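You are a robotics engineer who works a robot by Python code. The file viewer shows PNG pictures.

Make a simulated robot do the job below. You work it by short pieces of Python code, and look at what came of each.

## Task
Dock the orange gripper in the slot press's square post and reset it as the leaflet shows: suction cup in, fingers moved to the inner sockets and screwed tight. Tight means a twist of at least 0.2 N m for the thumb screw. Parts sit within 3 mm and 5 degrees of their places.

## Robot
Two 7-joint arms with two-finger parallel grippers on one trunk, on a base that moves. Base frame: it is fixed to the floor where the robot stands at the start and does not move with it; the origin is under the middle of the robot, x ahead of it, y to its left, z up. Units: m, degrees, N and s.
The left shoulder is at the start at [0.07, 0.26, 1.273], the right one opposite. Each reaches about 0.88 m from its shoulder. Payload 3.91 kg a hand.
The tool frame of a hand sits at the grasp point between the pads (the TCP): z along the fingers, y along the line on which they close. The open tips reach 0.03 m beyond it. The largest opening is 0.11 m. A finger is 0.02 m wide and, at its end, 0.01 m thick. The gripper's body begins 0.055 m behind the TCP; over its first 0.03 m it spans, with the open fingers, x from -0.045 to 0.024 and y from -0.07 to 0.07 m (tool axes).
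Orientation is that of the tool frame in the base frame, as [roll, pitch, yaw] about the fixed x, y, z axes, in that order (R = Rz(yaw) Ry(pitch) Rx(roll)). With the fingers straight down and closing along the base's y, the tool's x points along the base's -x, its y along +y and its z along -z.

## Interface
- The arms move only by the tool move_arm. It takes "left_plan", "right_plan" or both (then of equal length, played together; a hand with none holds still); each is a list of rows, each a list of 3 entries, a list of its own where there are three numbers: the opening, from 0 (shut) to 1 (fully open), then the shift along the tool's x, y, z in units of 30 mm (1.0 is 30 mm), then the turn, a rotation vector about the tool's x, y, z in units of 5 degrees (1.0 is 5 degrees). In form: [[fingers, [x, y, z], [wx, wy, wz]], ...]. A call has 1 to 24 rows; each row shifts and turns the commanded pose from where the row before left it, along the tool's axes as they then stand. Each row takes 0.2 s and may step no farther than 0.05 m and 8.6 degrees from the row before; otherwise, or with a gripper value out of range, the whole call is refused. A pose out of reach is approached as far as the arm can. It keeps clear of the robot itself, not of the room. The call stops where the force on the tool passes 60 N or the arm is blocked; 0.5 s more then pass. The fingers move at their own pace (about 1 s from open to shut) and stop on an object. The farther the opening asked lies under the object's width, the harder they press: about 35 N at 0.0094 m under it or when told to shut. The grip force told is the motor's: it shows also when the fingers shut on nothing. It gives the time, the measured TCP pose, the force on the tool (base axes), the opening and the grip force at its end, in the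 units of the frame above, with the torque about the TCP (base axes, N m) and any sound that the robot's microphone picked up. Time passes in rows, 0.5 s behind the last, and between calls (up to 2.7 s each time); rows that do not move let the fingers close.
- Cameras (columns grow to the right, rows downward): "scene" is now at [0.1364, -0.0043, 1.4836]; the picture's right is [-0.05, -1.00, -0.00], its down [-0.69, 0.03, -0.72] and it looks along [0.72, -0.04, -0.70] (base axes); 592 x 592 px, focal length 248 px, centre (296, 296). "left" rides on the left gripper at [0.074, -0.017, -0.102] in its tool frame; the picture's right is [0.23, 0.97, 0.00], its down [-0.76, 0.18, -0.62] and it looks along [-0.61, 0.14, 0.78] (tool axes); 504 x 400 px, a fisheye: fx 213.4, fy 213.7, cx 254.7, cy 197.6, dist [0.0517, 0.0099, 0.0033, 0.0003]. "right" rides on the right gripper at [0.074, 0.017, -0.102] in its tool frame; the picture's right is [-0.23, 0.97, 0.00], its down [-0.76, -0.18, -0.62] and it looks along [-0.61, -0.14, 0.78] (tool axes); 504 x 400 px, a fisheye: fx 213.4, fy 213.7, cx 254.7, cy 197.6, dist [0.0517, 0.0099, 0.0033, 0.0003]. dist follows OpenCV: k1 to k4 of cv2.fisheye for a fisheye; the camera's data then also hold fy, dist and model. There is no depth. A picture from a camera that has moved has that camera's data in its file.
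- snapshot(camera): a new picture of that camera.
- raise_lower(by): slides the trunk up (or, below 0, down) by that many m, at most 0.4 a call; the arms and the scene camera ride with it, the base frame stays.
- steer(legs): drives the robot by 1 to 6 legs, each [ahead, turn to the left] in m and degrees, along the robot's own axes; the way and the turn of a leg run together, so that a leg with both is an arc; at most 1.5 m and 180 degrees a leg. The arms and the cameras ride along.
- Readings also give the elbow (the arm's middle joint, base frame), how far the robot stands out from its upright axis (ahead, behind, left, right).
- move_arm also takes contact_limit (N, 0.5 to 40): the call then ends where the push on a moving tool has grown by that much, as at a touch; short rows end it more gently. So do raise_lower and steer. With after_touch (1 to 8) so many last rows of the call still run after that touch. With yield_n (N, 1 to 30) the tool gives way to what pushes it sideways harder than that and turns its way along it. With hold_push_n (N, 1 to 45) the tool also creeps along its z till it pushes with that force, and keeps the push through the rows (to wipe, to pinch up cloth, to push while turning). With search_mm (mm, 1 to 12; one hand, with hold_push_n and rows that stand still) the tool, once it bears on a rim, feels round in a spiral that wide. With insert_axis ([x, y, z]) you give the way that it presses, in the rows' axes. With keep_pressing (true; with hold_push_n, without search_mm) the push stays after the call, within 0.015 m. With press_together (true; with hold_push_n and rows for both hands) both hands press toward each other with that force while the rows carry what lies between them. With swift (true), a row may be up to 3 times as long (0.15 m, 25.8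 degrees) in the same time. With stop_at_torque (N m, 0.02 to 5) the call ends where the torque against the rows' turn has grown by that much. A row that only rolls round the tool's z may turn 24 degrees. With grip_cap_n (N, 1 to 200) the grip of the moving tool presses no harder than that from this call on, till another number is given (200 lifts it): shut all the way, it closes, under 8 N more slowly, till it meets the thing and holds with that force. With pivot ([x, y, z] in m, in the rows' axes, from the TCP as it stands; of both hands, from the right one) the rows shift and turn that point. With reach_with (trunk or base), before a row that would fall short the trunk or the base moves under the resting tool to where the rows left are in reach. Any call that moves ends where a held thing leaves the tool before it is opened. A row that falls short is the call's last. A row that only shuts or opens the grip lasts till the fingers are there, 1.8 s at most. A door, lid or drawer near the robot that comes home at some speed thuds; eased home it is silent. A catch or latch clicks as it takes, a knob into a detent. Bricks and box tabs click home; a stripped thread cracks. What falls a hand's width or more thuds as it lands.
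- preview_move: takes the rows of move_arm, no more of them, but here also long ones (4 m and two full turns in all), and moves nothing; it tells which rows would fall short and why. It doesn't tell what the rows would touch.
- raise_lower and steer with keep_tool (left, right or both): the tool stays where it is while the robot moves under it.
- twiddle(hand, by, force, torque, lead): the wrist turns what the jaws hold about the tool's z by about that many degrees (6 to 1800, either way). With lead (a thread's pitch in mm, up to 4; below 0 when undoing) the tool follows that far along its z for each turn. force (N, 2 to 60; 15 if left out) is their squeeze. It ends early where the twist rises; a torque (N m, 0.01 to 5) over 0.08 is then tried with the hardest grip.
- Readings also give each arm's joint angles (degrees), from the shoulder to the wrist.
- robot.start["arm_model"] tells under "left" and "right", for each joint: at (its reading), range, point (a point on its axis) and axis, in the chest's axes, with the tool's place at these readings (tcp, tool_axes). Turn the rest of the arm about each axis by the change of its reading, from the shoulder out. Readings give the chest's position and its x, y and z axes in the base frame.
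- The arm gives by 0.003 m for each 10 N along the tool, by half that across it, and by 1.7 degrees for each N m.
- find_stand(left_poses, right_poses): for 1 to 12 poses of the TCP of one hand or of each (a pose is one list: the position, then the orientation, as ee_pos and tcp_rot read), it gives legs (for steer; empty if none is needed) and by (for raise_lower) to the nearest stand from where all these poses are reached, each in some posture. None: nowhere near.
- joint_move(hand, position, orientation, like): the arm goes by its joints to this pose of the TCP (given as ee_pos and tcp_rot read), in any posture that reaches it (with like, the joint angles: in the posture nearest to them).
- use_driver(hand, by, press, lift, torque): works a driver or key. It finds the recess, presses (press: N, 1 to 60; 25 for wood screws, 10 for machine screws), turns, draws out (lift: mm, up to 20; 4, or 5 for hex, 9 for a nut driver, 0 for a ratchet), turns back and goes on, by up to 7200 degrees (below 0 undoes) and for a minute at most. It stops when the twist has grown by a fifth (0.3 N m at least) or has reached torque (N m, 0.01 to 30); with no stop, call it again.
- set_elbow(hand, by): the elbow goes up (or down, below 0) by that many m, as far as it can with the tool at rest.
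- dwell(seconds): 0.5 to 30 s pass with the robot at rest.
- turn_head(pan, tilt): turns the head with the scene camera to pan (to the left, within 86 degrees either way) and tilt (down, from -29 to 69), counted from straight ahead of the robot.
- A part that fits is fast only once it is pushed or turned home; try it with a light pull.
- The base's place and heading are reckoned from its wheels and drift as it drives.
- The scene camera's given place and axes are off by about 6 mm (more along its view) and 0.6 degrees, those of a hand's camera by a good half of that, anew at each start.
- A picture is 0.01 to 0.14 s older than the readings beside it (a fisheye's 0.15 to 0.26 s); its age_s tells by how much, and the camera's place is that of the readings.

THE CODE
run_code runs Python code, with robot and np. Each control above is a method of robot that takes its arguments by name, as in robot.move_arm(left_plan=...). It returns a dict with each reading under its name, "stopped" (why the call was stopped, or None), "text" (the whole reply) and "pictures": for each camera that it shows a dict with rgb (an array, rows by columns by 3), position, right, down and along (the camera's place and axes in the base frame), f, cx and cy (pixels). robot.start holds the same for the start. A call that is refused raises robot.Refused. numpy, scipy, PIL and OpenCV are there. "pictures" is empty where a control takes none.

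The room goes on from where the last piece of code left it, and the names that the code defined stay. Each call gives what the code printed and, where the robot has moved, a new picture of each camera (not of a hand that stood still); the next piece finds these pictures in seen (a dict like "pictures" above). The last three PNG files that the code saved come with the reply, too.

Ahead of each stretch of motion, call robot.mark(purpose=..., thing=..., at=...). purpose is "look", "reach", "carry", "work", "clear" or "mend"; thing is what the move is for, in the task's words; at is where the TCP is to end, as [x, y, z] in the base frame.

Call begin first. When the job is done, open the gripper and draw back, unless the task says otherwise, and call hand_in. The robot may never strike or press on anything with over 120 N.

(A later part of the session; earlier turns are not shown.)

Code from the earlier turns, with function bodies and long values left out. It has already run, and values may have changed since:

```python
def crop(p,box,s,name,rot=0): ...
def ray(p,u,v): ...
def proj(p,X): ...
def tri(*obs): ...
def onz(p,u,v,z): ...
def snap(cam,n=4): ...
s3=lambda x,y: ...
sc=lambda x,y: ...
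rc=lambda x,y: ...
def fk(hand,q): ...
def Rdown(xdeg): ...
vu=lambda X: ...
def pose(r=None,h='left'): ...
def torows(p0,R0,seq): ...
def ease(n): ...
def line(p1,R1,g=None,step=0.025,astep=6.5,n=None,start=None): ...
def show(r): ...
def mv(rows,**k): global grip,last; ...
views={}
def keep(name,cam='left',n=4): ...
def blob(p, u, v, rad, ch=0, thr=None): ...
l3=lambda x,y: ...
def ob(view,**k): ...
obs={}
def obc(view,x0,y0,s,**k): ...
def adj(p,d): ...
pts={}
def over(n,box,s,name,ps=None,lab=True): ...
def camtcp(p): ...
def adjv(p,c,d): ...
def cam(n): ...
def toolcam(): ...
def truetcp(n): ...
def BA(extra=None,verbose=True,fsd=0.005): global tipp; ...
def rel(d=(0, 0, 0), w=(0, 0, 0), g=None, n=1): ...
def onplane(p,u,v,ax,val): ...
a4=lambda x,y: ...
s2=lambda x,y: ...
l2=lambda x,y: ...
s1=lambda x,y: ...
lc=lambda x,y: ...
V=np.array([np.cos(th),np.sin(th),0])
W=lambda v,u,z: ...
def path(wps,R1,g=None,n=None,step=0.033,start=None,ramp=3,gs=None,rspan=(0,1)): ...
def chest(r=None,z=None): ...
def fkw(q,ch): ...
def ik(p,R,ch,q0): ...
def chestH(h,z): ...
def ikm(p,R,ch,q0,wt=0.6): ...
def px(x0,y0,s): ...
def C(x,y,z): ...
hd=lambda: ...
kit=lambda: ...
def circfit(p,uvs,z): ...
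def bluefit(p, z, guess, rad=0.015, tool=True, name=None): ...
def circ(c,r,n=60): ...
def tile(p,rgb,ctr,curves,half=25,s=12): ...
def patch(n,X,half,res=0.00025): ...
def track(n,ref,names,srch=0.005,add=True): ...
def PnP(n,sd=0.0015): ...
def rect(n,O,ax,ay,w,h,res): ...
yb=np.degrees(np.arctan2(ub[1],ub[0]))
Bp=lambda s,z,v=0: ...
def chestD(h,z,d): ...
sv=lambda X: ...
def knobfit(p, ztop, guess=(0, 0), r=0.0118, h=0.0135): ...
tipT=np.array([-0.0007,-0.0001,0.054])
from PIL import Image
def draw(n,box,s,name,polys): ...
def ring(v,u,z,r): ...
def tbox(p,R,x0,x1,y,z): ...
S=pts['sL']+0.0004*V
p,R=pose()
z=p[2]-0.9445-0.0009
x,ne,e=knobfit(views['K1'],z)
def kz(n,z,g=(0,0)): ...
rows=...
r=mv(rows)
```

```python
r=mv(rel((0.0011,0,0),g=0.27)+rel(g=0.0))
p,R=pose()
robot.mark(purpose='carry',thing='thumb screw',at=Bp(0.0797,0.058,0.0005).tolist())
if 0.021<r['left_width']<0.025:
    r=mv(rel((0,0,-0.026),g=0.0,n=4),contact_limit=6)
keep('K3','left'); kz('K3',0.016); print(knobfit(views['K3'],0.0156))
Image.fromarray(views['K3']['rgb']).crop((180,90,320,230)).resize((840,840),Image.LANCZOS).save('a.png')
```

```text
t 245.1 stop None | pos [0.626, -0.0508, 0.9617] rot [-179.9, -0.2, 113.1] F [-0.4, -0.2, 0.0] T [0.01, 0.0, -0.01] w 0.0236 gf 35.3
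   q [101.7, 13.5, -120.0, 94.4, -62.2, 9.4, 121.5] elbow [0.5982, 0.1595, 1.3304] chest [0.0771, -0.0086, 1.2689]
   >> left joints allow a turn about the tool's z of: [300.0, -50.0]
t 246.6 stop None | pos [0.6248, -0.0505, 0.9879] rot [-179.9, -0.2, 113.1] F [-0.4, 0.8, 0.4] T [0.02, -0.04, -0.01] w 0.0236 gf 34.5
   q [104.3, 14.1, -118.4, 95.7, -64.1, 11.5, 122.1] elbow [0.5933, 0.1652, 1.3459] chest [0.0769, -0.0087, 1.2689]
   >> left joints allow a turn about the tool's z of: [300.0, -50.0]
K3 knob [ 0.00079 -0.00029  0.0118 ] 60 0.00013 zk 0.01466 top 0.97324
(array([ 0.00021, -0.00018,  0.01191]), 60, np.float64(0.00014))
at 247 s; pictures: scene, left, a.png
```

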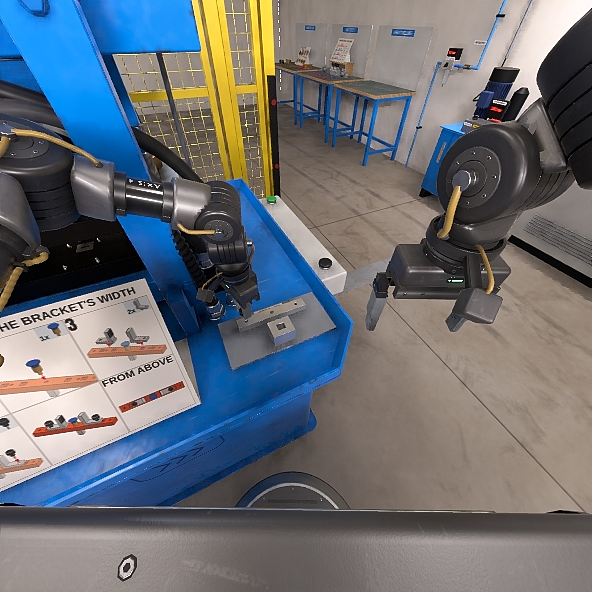

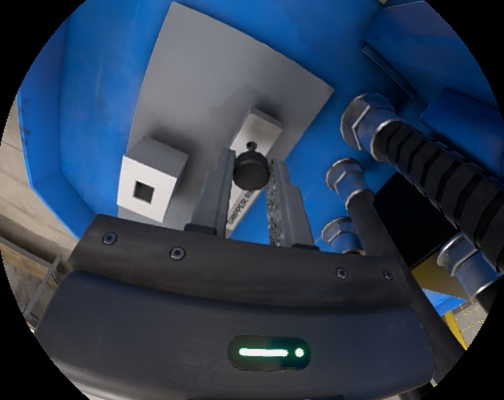

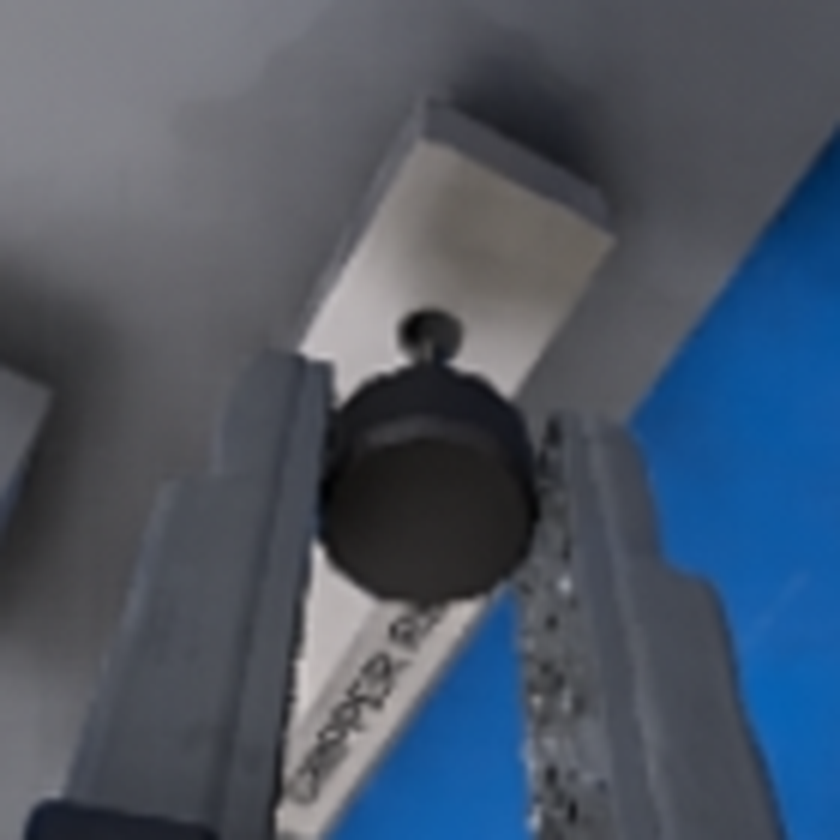

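```python
p,R=pose(); v0,u0,_=vu(p)
tgt=C(0.375,0.005,1.045); print(vu(tgt))
rows=path([W(v0-0.015,u0-0.004,1.008),W(0.55,u0-0.015,1.035),tgt],Rdown(64),g=0.0,step=0.026)
pv=robot.preview_move(left_plan=rows); print(pv['text'])
r=mv(rows)
e=np.array(r['left_elbow']); c=np.array(r['chest position']); er=np.hypot(*(e-c)[:2]); print('elbow radius',er,e[2], r['stands out'], r['robot x, y, heading'],hd())
if er<0.495 and e[2]<1.43 and not r['stopped']:
    r=robot.steer(legs=[[0,41.5]]); last=r; show(r); print(r['robot x, y, heading'],hd())
keep('K4','left'); keep('SK4','scene'); keep('RK4','right')
Image.fromarray(views['K4']['rgb']).crop((210,120,290,200)).resize((800,800),Image.LANCZOS).save('a.png')
Image.fromarray(views['J1']['rgb']).crop((210,120,290,200)).resize((800,800),Image.LANCZOS).save('b.png')
```

```text
[ 0.41241 -0.1832   1.045  ]
len 0.221 rows 11 max step 0.0276
every row is in reach
t 249.2 stop None | pos [0.435, -0.1224, 1.0446] rot [179.9, 0.1, 64.1] F [-0.3, -0.3, -0.1] T [-0.06, 0.01, 0.03] w 0.0236 gf 34.7
   q [113.0, -2.0, -107.7, 119.0, -62.9, 11.3, 112.6] elbow [0.5464, 0.0628, 1.4085] chest [0.077, -0.0087, 1.2686]
   >> left joints allow a turn about the tool's z of: [290.0, -60.0]
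elbow radius 0.4748142900124216 1.4085 [0.499, 0.284, 0.323, 0.487] [0.0773, -0.0077, -18.2] -18.17948123998674
t 251.6 stop None | pos [0.4227, 0.1371, 1.0443] rot [179.8, 0.0, 104.7] F [0.5, -1.2, 0.4] T [0.03, 0.01, 0.01] w 0.0236 gf 34.4
   q [112.9, -2.0, -107.7, 119.1, -63.0, 11.2, 112.6] elbow [0.3787, 0.3529, 1.4081] chest [0.077, -0.0104, 1.27]
[0.0769, -0.0078, 22.5] 22.25360359775933
at 252 s; pictures: scene, right, left, a.png, b.png
```

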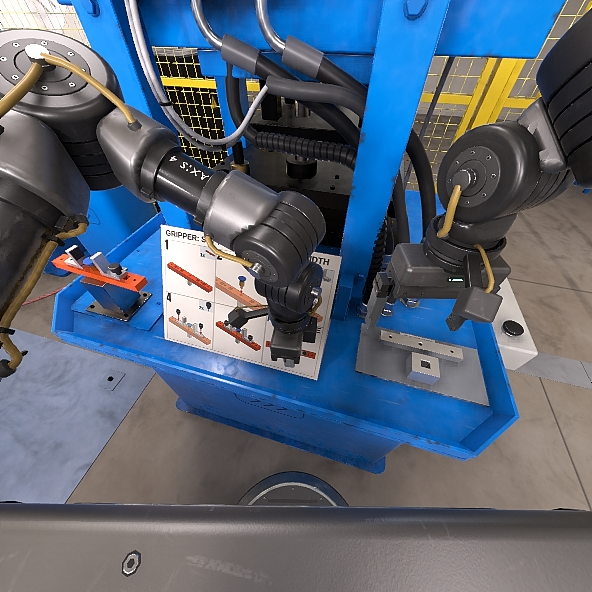

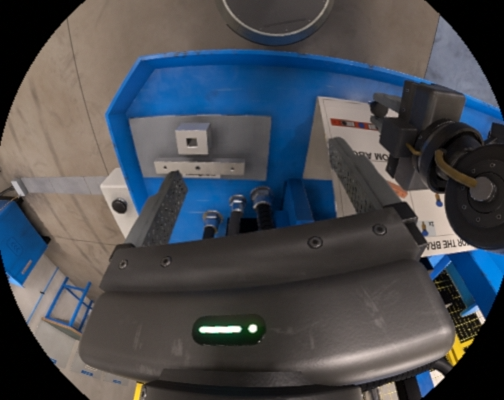

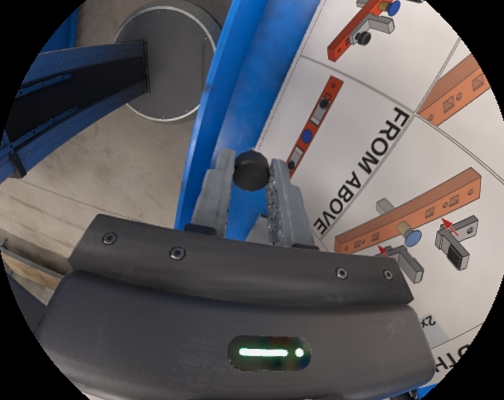

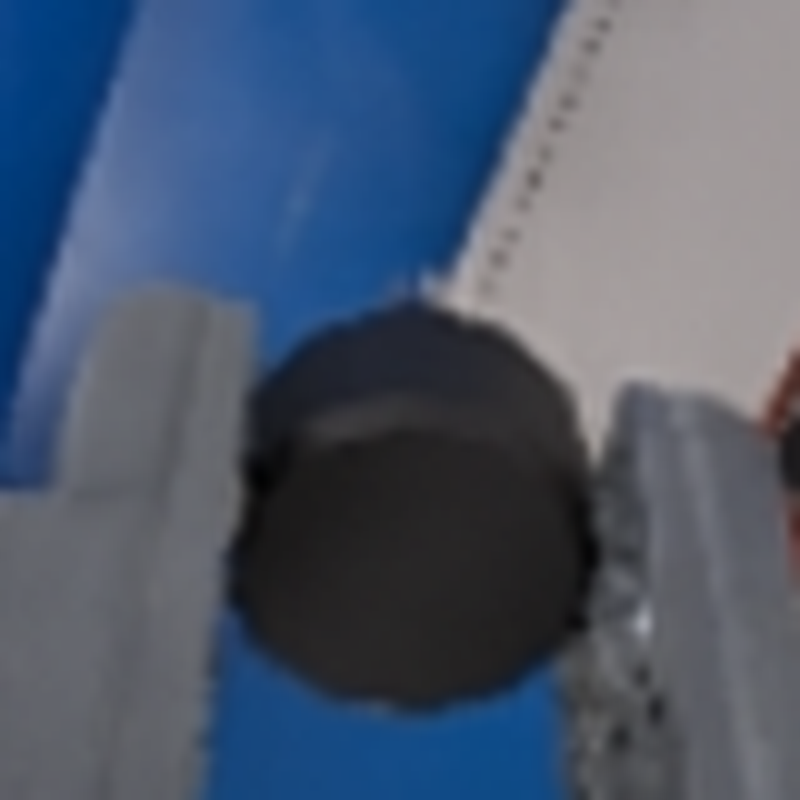

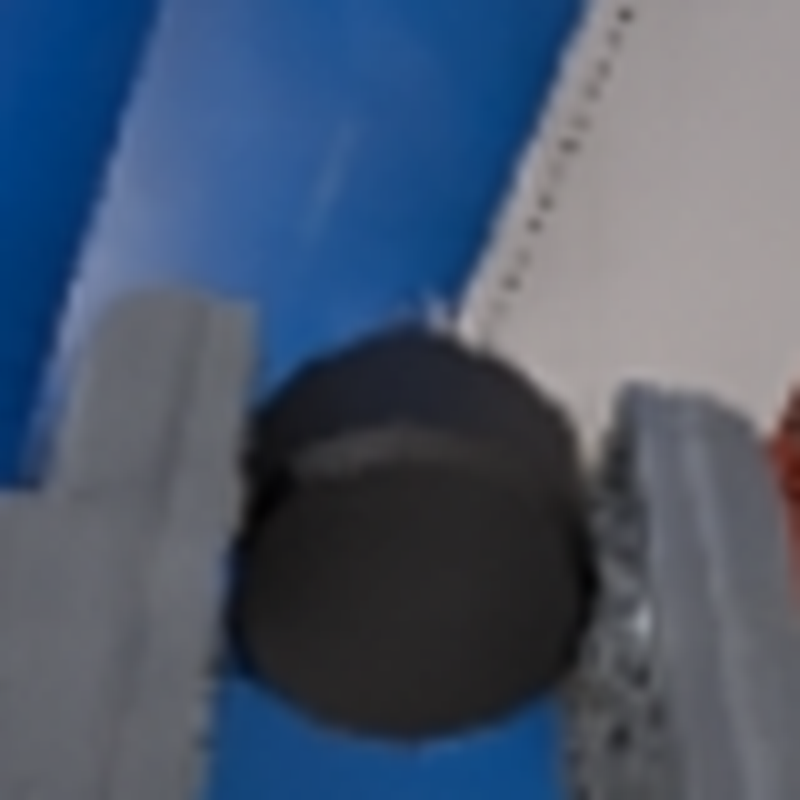

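```python
h=np.radians(22.4); fw=np.array([np.cos(h),np.sin(h),0])
T=Bp(0.0797,0.081,0.001); pre=T-0.065*fw; print(vu(pre))
rows=path([W(0.415,0.40,1.112),W(0.45,0.62,1.125),pre],Rdown(yb),g=0.0,step=0.034)
pv=robot.preview_move(left_plan=rows); print(pv['text'])
if 'every row' in pv['text']:
    r=mv(rows)
    p,R=pose(); print('err',p-pre)
    if not r['stopped'] and np.linalg.norm(p-pre)<0.005:
        r=robot.steer(legs=[[0.065,0]]); last=r; show(r); print(r['robot x, y, heading'])
    keep('M1','left'); keep('SM1','scene')
    over('M1',(160,20,400,220),5,'a.png',{**{k:pts[k] for k in ('eN','eF','PoL','PhL','tab','sc1','pNL','bNL')},'h':Bp(0.0797,0.01,0.0005)})
    Image.fromarray(views['SM1']['rgb']).crop((0,200,150,350)).resize((900,900),Image.LANCZOS).save('b.png')
```

```text
[0.48031 0.6898  1.12015]
len 0.635 rows 21 max step 0.0353
every row is in reach
t 256.4 stop None | pos [0.3739, 0.7532, 1.1194] rot [-179.9, 0.1, 97.1] F [-0.4, 0.5, -0.5] T [0.01, -0.01, -0.02] w 0.0236 gf 35.2
   q [120.7, 43.2, -144.7, 53.4, -77.2, 36.7, -11.4] elbow [0.1936, 0.5842, 1.3937] chest [0.0774, -0.0088, 1.2693]
   >> left joints allow a turn about the tool's z of: [160.0, -180.0]
err [-0.00049  0.00063 -0.00075]
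t 258.0 stop None | pos [0.4373, 0.779, 1.1172] rot [-179.7, 0.1, 97.2] F [1.1, 0.5, 0.6] T [-0.03, -0.01, 0.0] w 0.0236 gf 35.2
   q [120.6, 43.0, -144.8, 53.2, -77.2, 36.9, -11.4] elbow [0.2511, 0.608, 1.3931] chest [0.1399, 0.0171, 1.2696]
[0.1361, 0.0156, 22.4]
at 258 s; pictures: scene, right, left, a.png, b.png
```

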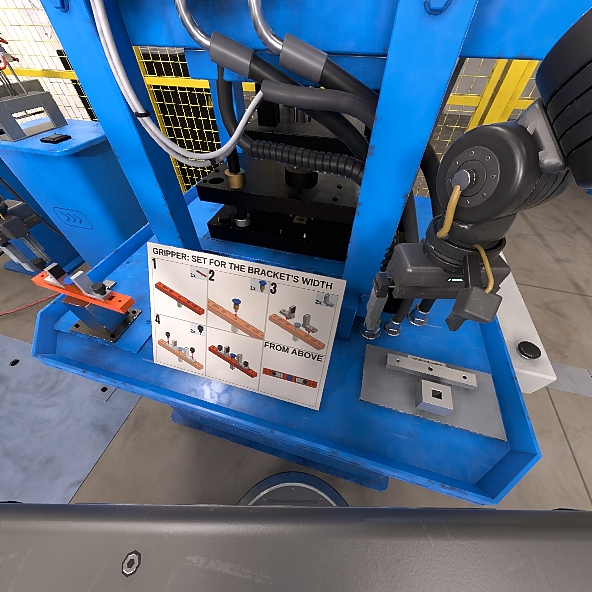

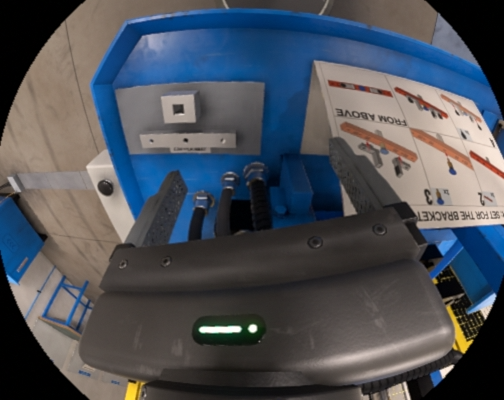

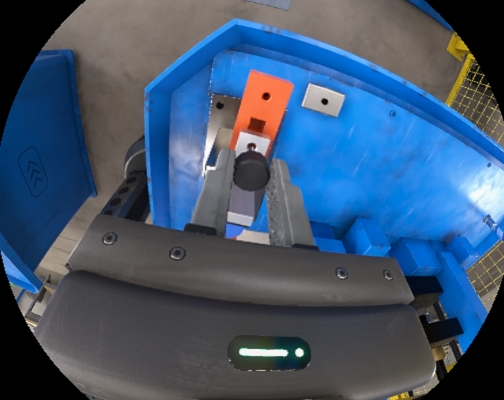

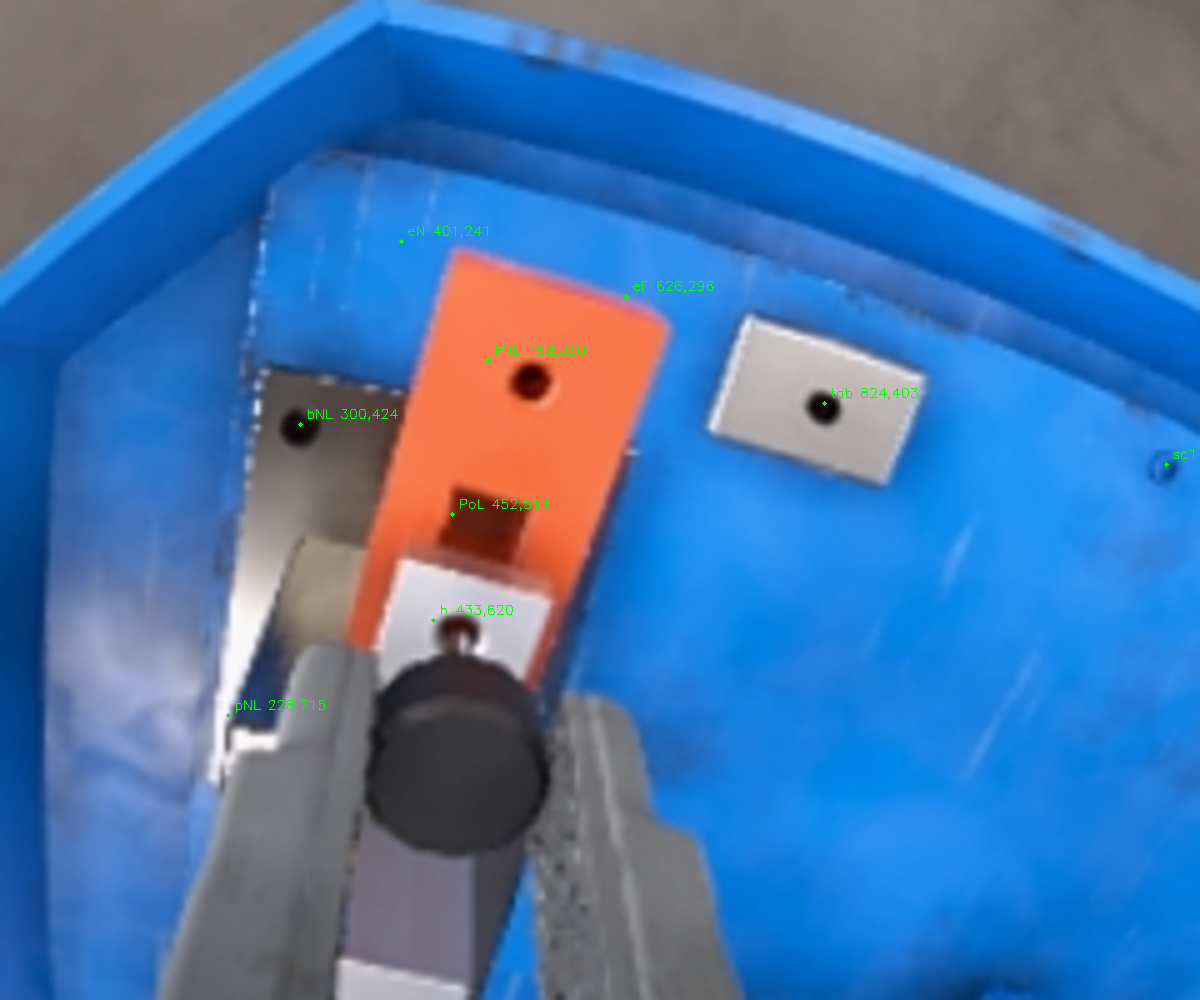

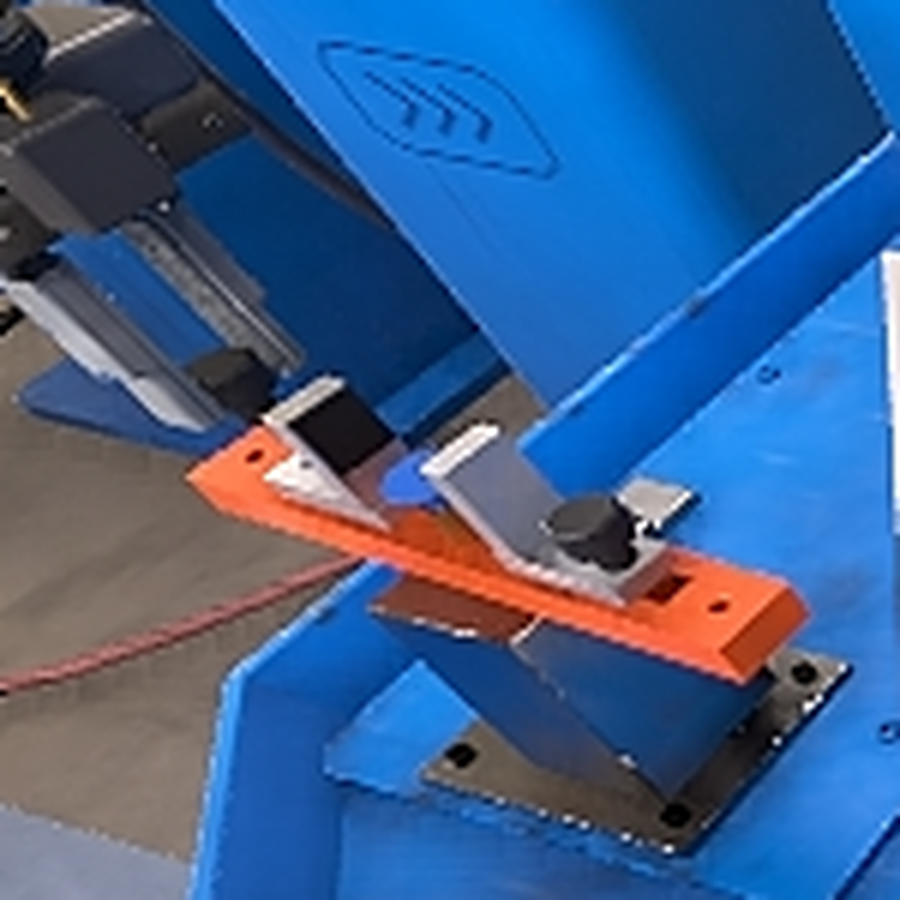

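```python
obc('M1',160,20,5,bNL=(299,428),tab=(823,408),sc1=(1161,466),pNL=(229,728))
t,Rm=PnP('M1')
m1=px(160,20,5)
for k,xy,z in (('eN',(455,249),1.0392),('eF',(671,318),1.0392),('PhL',(531,382),1.0392),('hole',(458,632),1.0492),('fN',(400,557),1.0492),('fF',(554,598),1.0492)):
    X=onz(cam('M1'),*m1(*xy),z); print(k,sv(X),'tool',Rm.T@(X-t))
kz('M1',0.0156); print(knobfit(views['M1'],0.0156))
Image.fromarray(views['M1']['rgb']).crop((230,120,280,170)).resize((1000,1000),Image.BICUBIC).save('a.png')
Image.fromarray(views['J2']['rgb']).crop((230,120,280,170)).resize((1000,1000),Image.BICUBIC).save('b.png')
print(tipT)
```

```text
pnp M1 maxres 0.69 [0.43767 0.78124 1.11627] [-179.87    0.22   96.97] [-0.7  1.9 -0.3 -0.2 -2.1 -3.1]
eN [ 0.14032 -0.00941  0.00005] tool [ 0.0574  -0.01396  0.07688]
eF [0.13816 0.02579 0.00005] tool [0.0553  0.02124 0.07681]
PhL [0.12237 0.00707 0.00005] tool [0.03948 0.00255 0.07691]
hole [0.08052 0.00469 0.01005] tool [-0.00241  0.00021  0.06707]
fN [ 0.09168 -0.00747  0.01005] tool [ 0.00872 -0.01197  0.06706]
fF [0.0903  0.0188  0.01005] tool [0.00739 0.01431 0.06701]
M1 knob [ 0.0009  -0.00027  0.0118 ] 60 0.00013 zk 0.01437 top 1.10283
(array([ 0.00014, -0.00013,  0.01195]), 60, np.float64(0.00013))
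[-0.0007 -0.0001  0.054 ]
at 258 s; pictures: a.png, b.png
```

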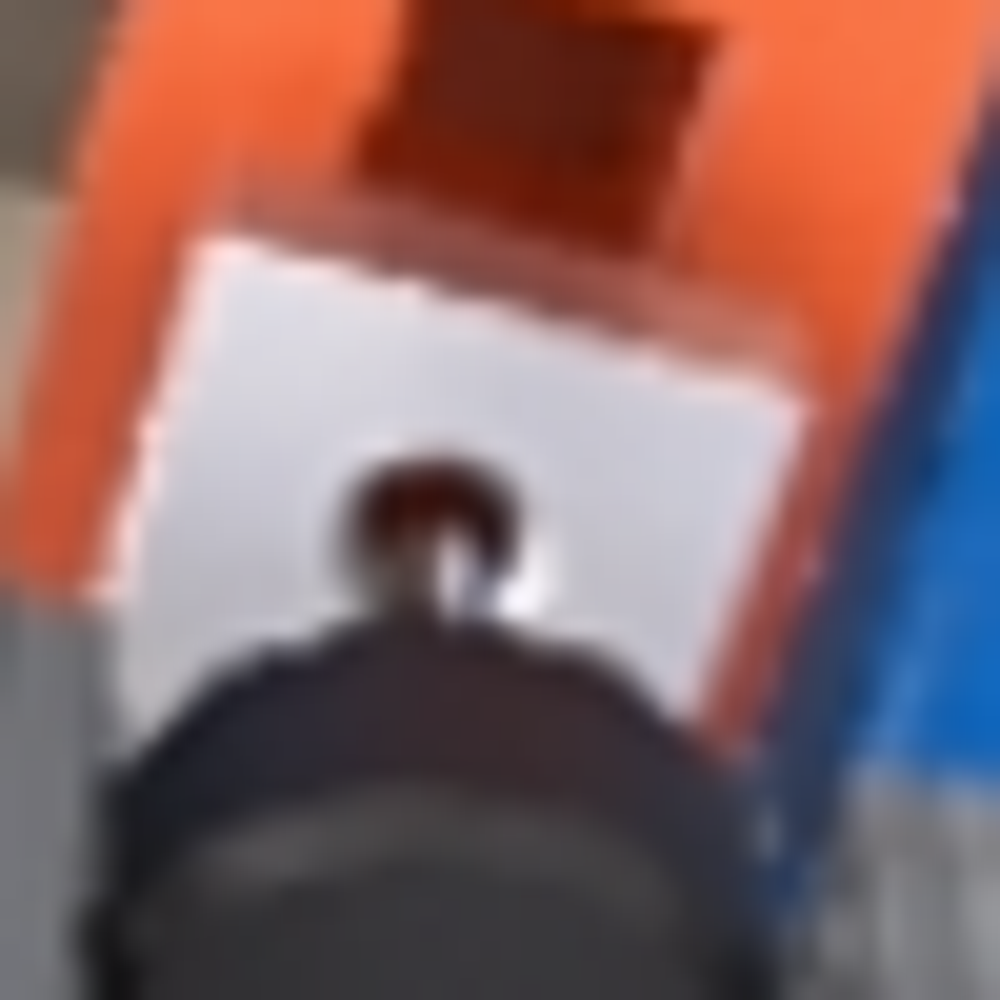

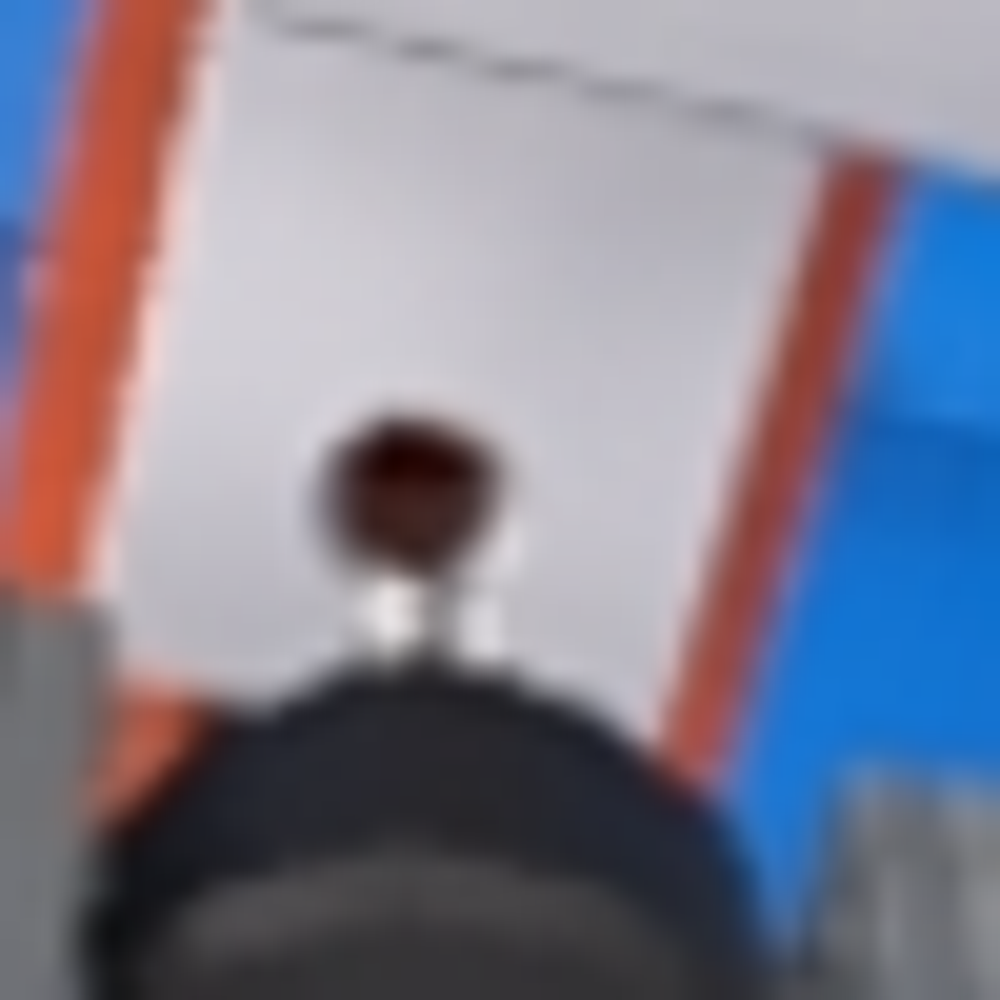

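```python
tipT=np.array([0.0002,-0.0001,0.0561]); zk=0.0155
r=mv(rel((-0.0025,0.0003,0.007),g=0.0,n=2))
keep('M2','left'); keep('SM2','scene')
# refresh the bar's left-end landmarks from M1
old={k:pts[k].copy() for k in ('eN','eF','PhL','PoL')}
for k,xy,z in (('eN',(455,249),1.0392),('eF',(671,318),1.0392),('PhL',(531,382),1.0392),('fN',(400,557),1.0492),('fF',(554,598),1.0492)):
    obs['M1',k]=np.array(m1(*xy)); pts[k]=onz(cam('M1'),*m1(*xy),z)
HL=onz(cam('M1'),*m1(458,632),1.0492)
track('M2','M1',['eN','eF','PhL','fN','fF','bNL','tab','sc1'])
t,Rm=PnP('M2'); print('hole in tool',Rm.T@(HL-t))
Image.fromarray(views['M2']['rgb']).crop((230,120,280,170)).resize((1000,1000),Image.BICUBIC).save('a.png')
Image.fromarray(views['SM2']['rgb']).crop((20,245,80,305)).resize((900,900),Image.BICUBIC).save('b.png')
```

```text
t 259.0 stop None | pos [0.4339, 0.7737, 1.112] rot [180.0, -0.1, 97.2] F [-0.3, 0.0, 0.2] T [0.02, 0.02, -0.01] w 0.0236 gf 35.0
   q [120.4, 44.1, -143.5, 55.2, -76.5, 35.2, -9.9] elbow [0.2475, 0.6131, 1.392] chest [0.1377, 0.0149, 1.2692]
   >> left joints allow a turn about the tool's z of: [160.0, -180.0]
{'eN': ([2.4, -3.1], 1.0), 'eF': ([3.0, -3.1], 0.99), 'PhL': ([3.1, -2.8], 0.99), 'fN': ([2.8, -2.9], 0.98), 'fF': ([2.7, -3.5], 0.93), 'bNL': ([2.7, -3.1], 0.95), 'tab': ([2.6, -2.4], 0.99), 'sc1': ([2.0, -2.0], 0.94)}
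pnp M2 maxres 0.54 [0.43274 0.77679 1.11281] [179.93   0.26  97.04] [-3.3  2.6 -0.1 -1.8 -2.  -1.2]
hole in tool [0.00143 0.00541 0.06361]
at 259 s; pictures: scene, right, left, a.png, b.png
```

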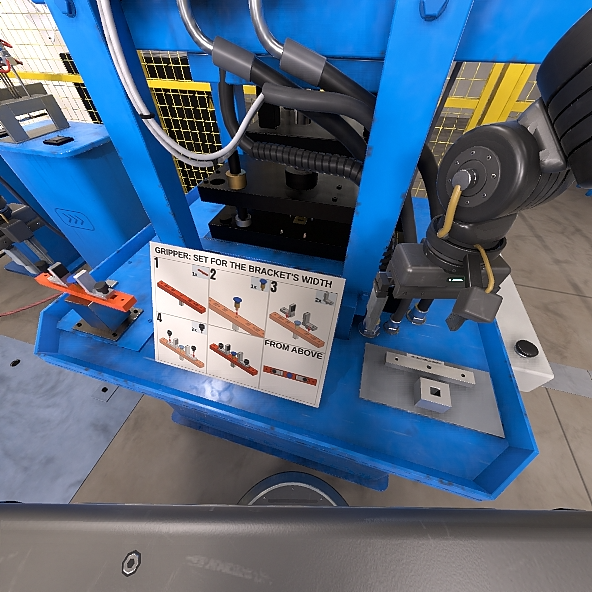

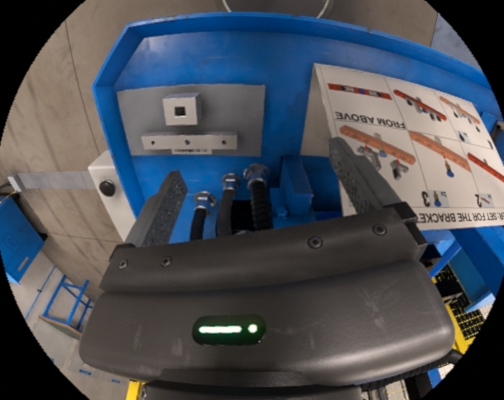

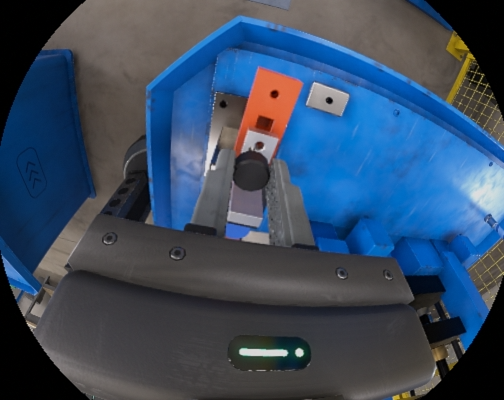

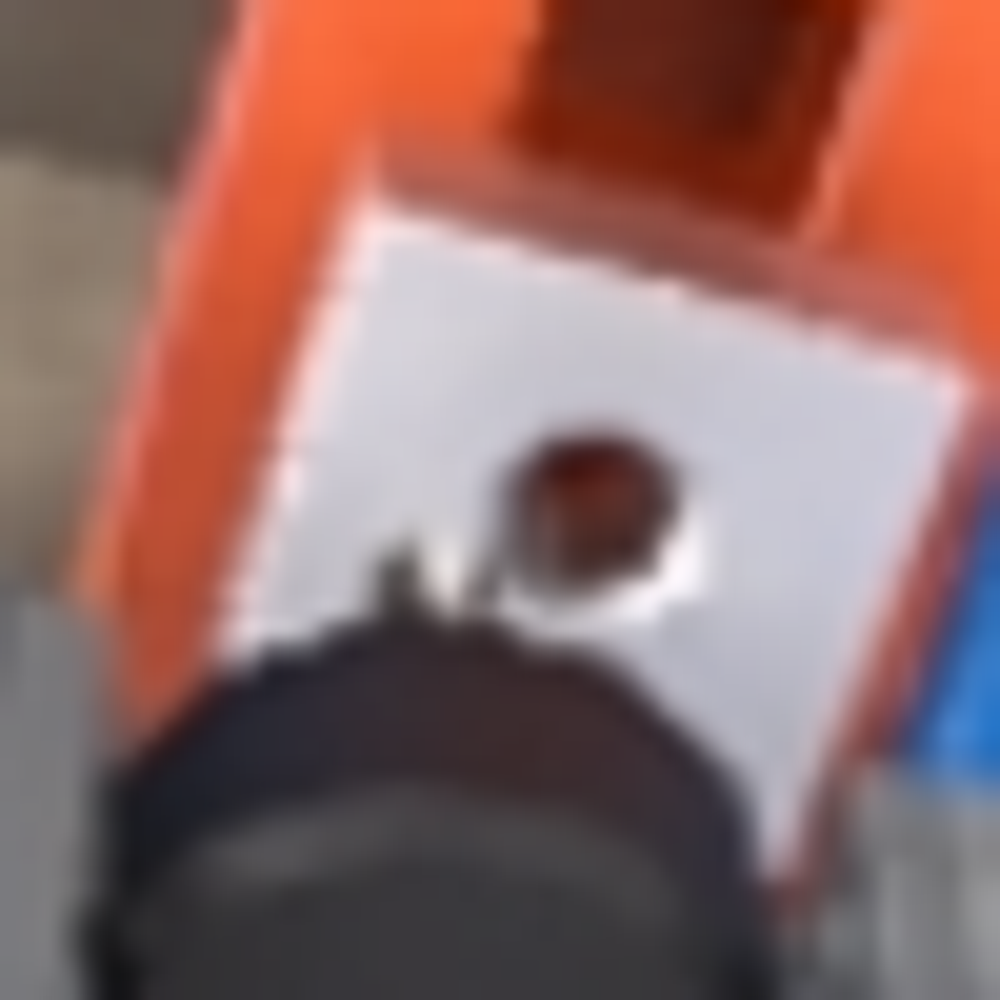

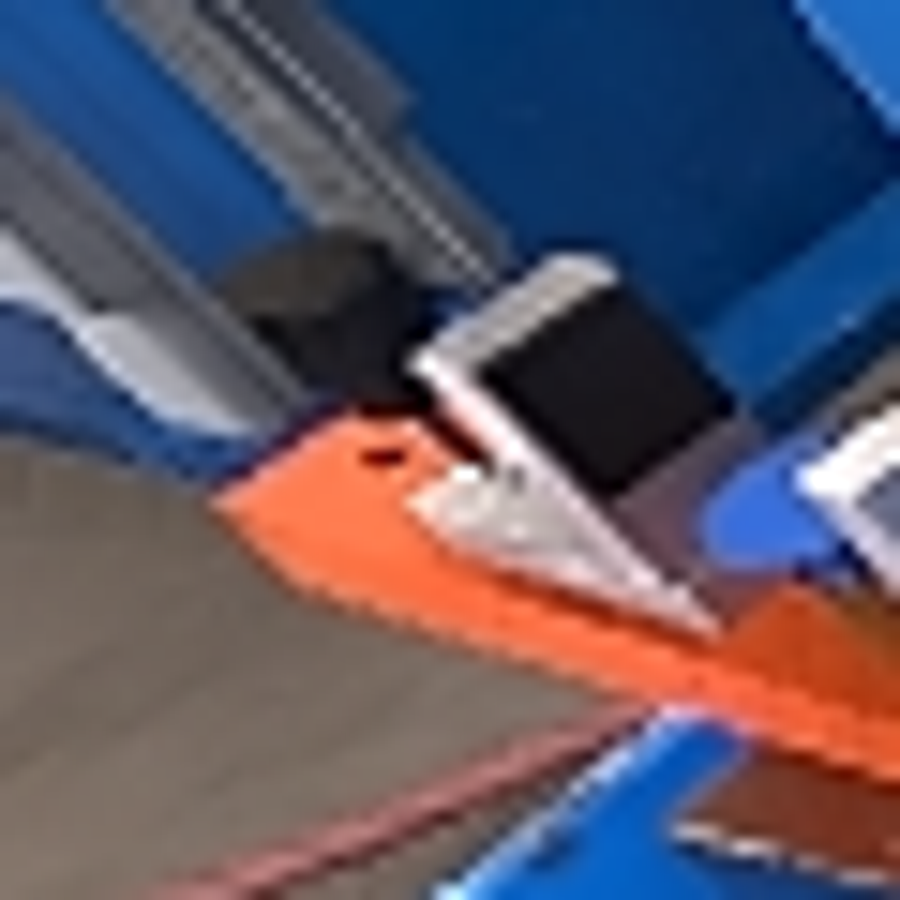

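```python
keep('M3','left')
track('M3','M1',['eN','eF','PhL','fN','fF','bNL','tab','sc1'])
t,Rm=PnP('M3'); print('hole in tool',Rm.T@(HL-t))
X=onz(cam('M2'),*px(230,120,20)(590,507),1.0492); t2,R2=truetcp('M2'); print('direct',R2.T@(X-t2))
r=robot.snapshot(camera='left'); print(r['text'][:600])
```

```text
{'eN': ([2.4, -3.1], 1.0), 'eF': ([3.0, -3.1], 0.99), 'PhL': ([3.1, -2.8], 0.99), 'fN': ([2.8, -2.9], 0.98), 'fF': ([2.7, -3.5], 0.93), 'bNL': ([2.7, -3.1], 0.95), 'tab': ([2.6, -2.4], 0.99), 'sc1': ([2.0, -2.0], 0.94)}
pnp M3 maxres 0.55 [0.43273 0.77678 1.11282] [179.93   0.25  97.04] [-3.3  2.6 -0.1 -1.8 -2.  -1.2]
hole in tool [0.00144 0.00541 0.06362]
direct [0.00156 0.00602 0.06361]
taken
at 259 s; pictures: none, as the robot has not moved
```

```python
r=mv(rel((0.0013,0.0057,0.004),g=0.0,n=2))
keep('M4','left')
track('M4','M1',['eN','eF','PhL','fN','fF','bNL','tab','sc1'])
t,Rm=PnP('M4'); print('hole in tool',Rm.T@(HL-t))
im=np.array(Image.fromarray(views['M4']['rgb']).crop((230,120,280,170)).resize((1000,1000),Image.BICUBIC))
Image.fromarray(im).save('a.png')
```

```text
t 259.7 stop None | pos [0.4398, 0.7763, 1.1062] rot [-179.9, -0.1, 97.2] F [0.0, -0.1, -0.1] T [0.03, -0.01, 0.02] w 0.0236 gf 35.0
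   q [118.9, 42.9, -143.8, 53.0, -76.0, 36.3, -10.4] elbow [0.2583, 0.6081, 1.3866] chest [0.1381, 0.0151, 1.2692]
   >> left joints allow a turn about the tool's z of: [160.0, -180.0]
{'eN': ([2.1, -3.2], 1.0), 'eF': ([1.9, -3.1], 1.0), 'PhL': ([2.1, -3.0], 0.99), 'fN': ([2.2, -2.7], 0.99), 'fF': ([2.0, -2.9], 0.97), 'bNL': ([2.0, -2.5], 0.96), 'tab': ([1.0, -2.8], 1.0), 'sc1': ([-0.3, -2.4], 0.95)}
pnp M4 maxres 0.71 [0.43874 0.77864 1.10837] [179.91   0.25  97.08] [-2.8  2.9  1.2 -1.5 -3.5  0. ]
hole in tool [ 0.00031 -0.00079  0.05916]
at 260 s; pictures: scene, left, a.png
```

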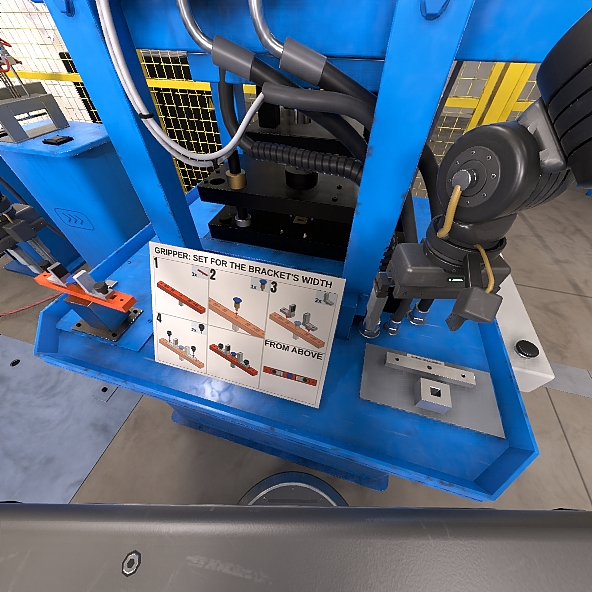

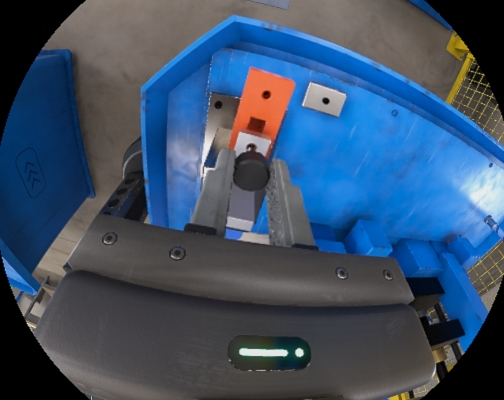

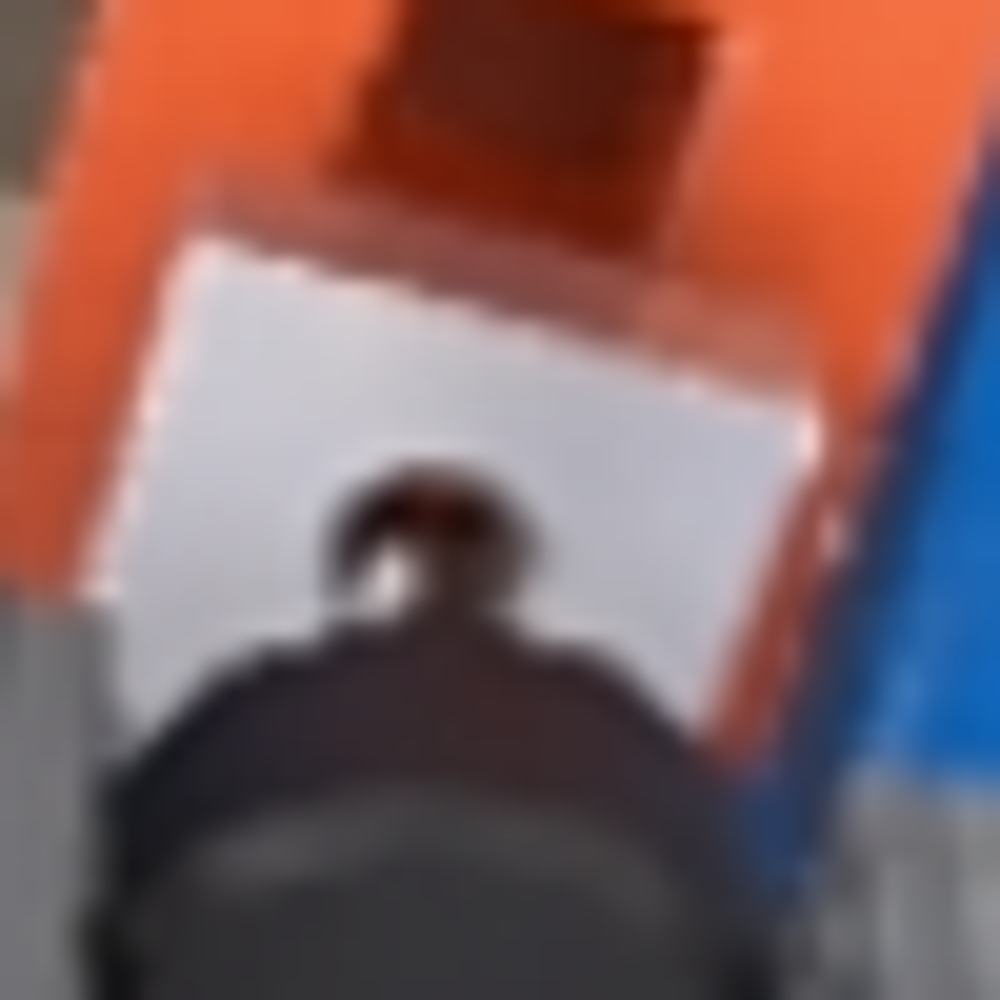

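```python
rows=rel((0,-0.0003,0.002),g=0.0)+rel((0,0,0.008),g=0.0,n=4)+rel((0,0,0.0072),g=0.0,n=9)
r=mv(rows,contact_limit=3)
keep('M5','left')
track('M5','M1',['eN','eF','PhL','fN','fF','bNL','tab','sc1'])
t,Rm=PnP('M5'); print('hole in tool',Rm.T@(HL-t)); kz('M5',0.0156)
Image.fromarray(views['M5']['rgb']).crop((210,100,300,190)).resize((900,900),Image.BICUBIC).save('a.png')
```

```text
t 261.8 stop stopped in row 8 (left hand): the force on the tool changed by as much as was asked; the commanded pose now lies on the row's line, as far along as the tool got | pos [0.439, 0.7773, 1.0962] rot [180.0, 0.0, 97.2] F [-1.0, -2.1, -0.8] T [-0.04, 0.01, 0.01] w 0.0236 gf 34.8
   q [117.9, 43.7, -142.9, 53.8, -75.0, 35.2, -9.6] elbow [0.2535, 0.6116, 1.3804] chest [0.1373, 0.0146, 1.2692]
   >> left joints allow a turn about the tool's z of: [160.0, -180.0]
   >> stopped in row 8 (left hand): the force on the tool changed by as much as was asked; the commanded pose now lies on the row's line, as far along as the tool got
{'eN': ([0.1, -3.0], 1.0), 'eF': ([0.1, -3.0], 1.0), 'PhL': ([0.3, -2.8], 0.99), 'fN': ([0.0, -2.6], 0.89), 'fF': ([-0.5, -2.7], 0.85), 'bNL': ([-0.2, -2.4], 0.97), 'tab': ([-0.5, -2.4], 0.99), 'sc1': ([-1.2, -1.9], 0.95)}
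pnp M5 maxres 0.59 [0.43841 0.779   1.09687] [179.99   0.26  97.14] [-0.6  3.   0.8 -2.5 -2.5  0.4]
hole in tool [-0.00014 -0.00042  0.04767]
M5 knob [ 0.00097 -0.00033  0.0118 ] 60 0.00012 zk 0.01413 top 1.08207
at 262 s; pictures: scene, left, a.png
```

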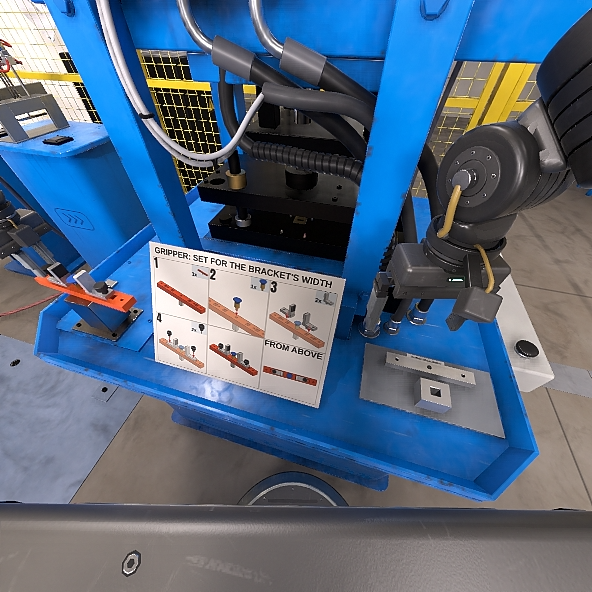

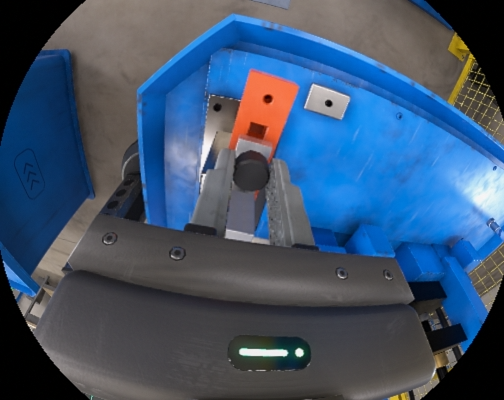

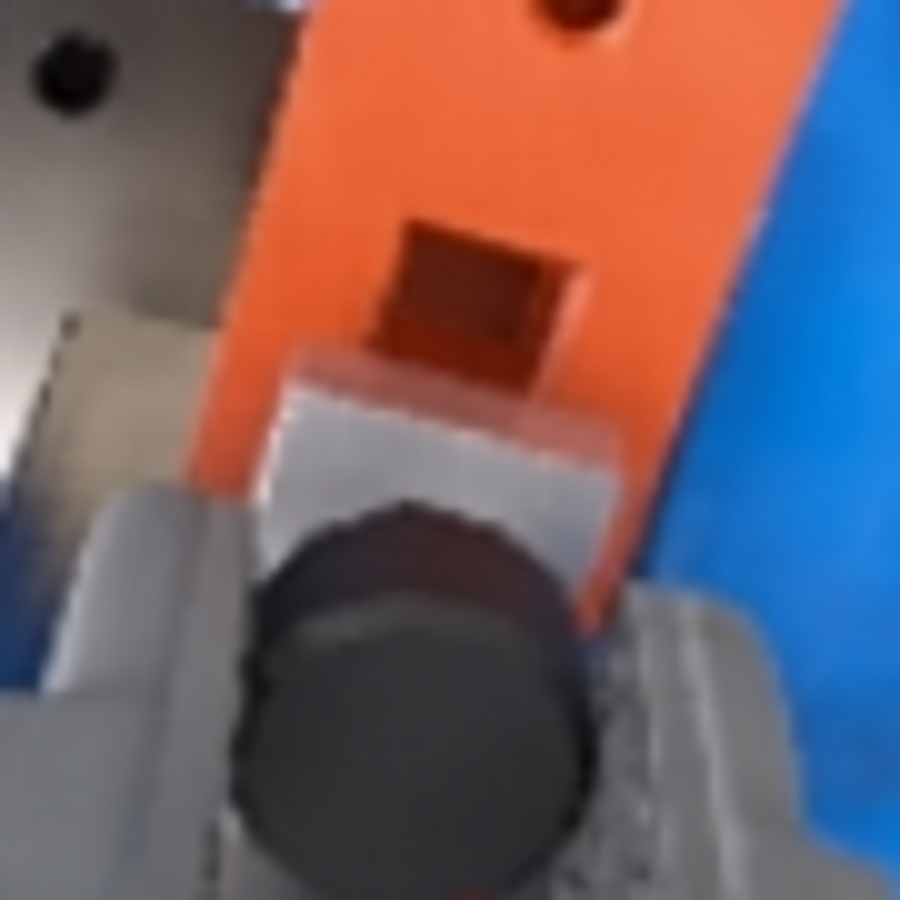

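```python
p,R=pose()
robot.mark(purpose='work',thing='thumb screw',at=[float(p[0]),float(p[1]),1.0905])
def turnrows(total,n,g,adv=0.0,ramp=2):
    k=np.arange(n); w=np.minimum(1,np.minimum((k+1)/(ramp+1),(n-k)/(ramp+1))); w=w/w.sum()
    assert abs(total)*w.max()<=23.9,abs(total)*w.max()
    return [rel((0,0,adv*x),(0,0,total*x),g=g)[0] for x in w]
try:
    r=mv(turnrows(150,10,0.0,0.0009),stop_at_torque=0.12)
except robot.Refused as e:
    print('refused',e)
    r=mv(rel((0,0,0.0008),g=0.0)+turnrows(150,10,0.0),stop_at_torque=0.12)
keep('M6','left'); kz('M6',0.0156)
```

```text
t 264.1 stop None | pos [0.4395, 0.7769, 1.0958] rot [179.8, 0.2, -52.6] F [-3.0, -2.6, 0.0] T [-0.03, 0.04, 0.02] w 0.0236 gf 35.3
   q [119.3, 42.6, -147.8, 55.6, -71.2, 37.8, -156.6] elbow [0.2565, 0.61, 1.3886] chest [0.1357, 0.0158, 1.2707]
   >> left joints allow a turn about the tool's z of: [10.0, -330.0]
M6 knob [ 0.0007  -0.00035  0.0118 ] 60 0.00014 zk 0.01474 top 1.08106
at 264 s; pictures: scene, left
```

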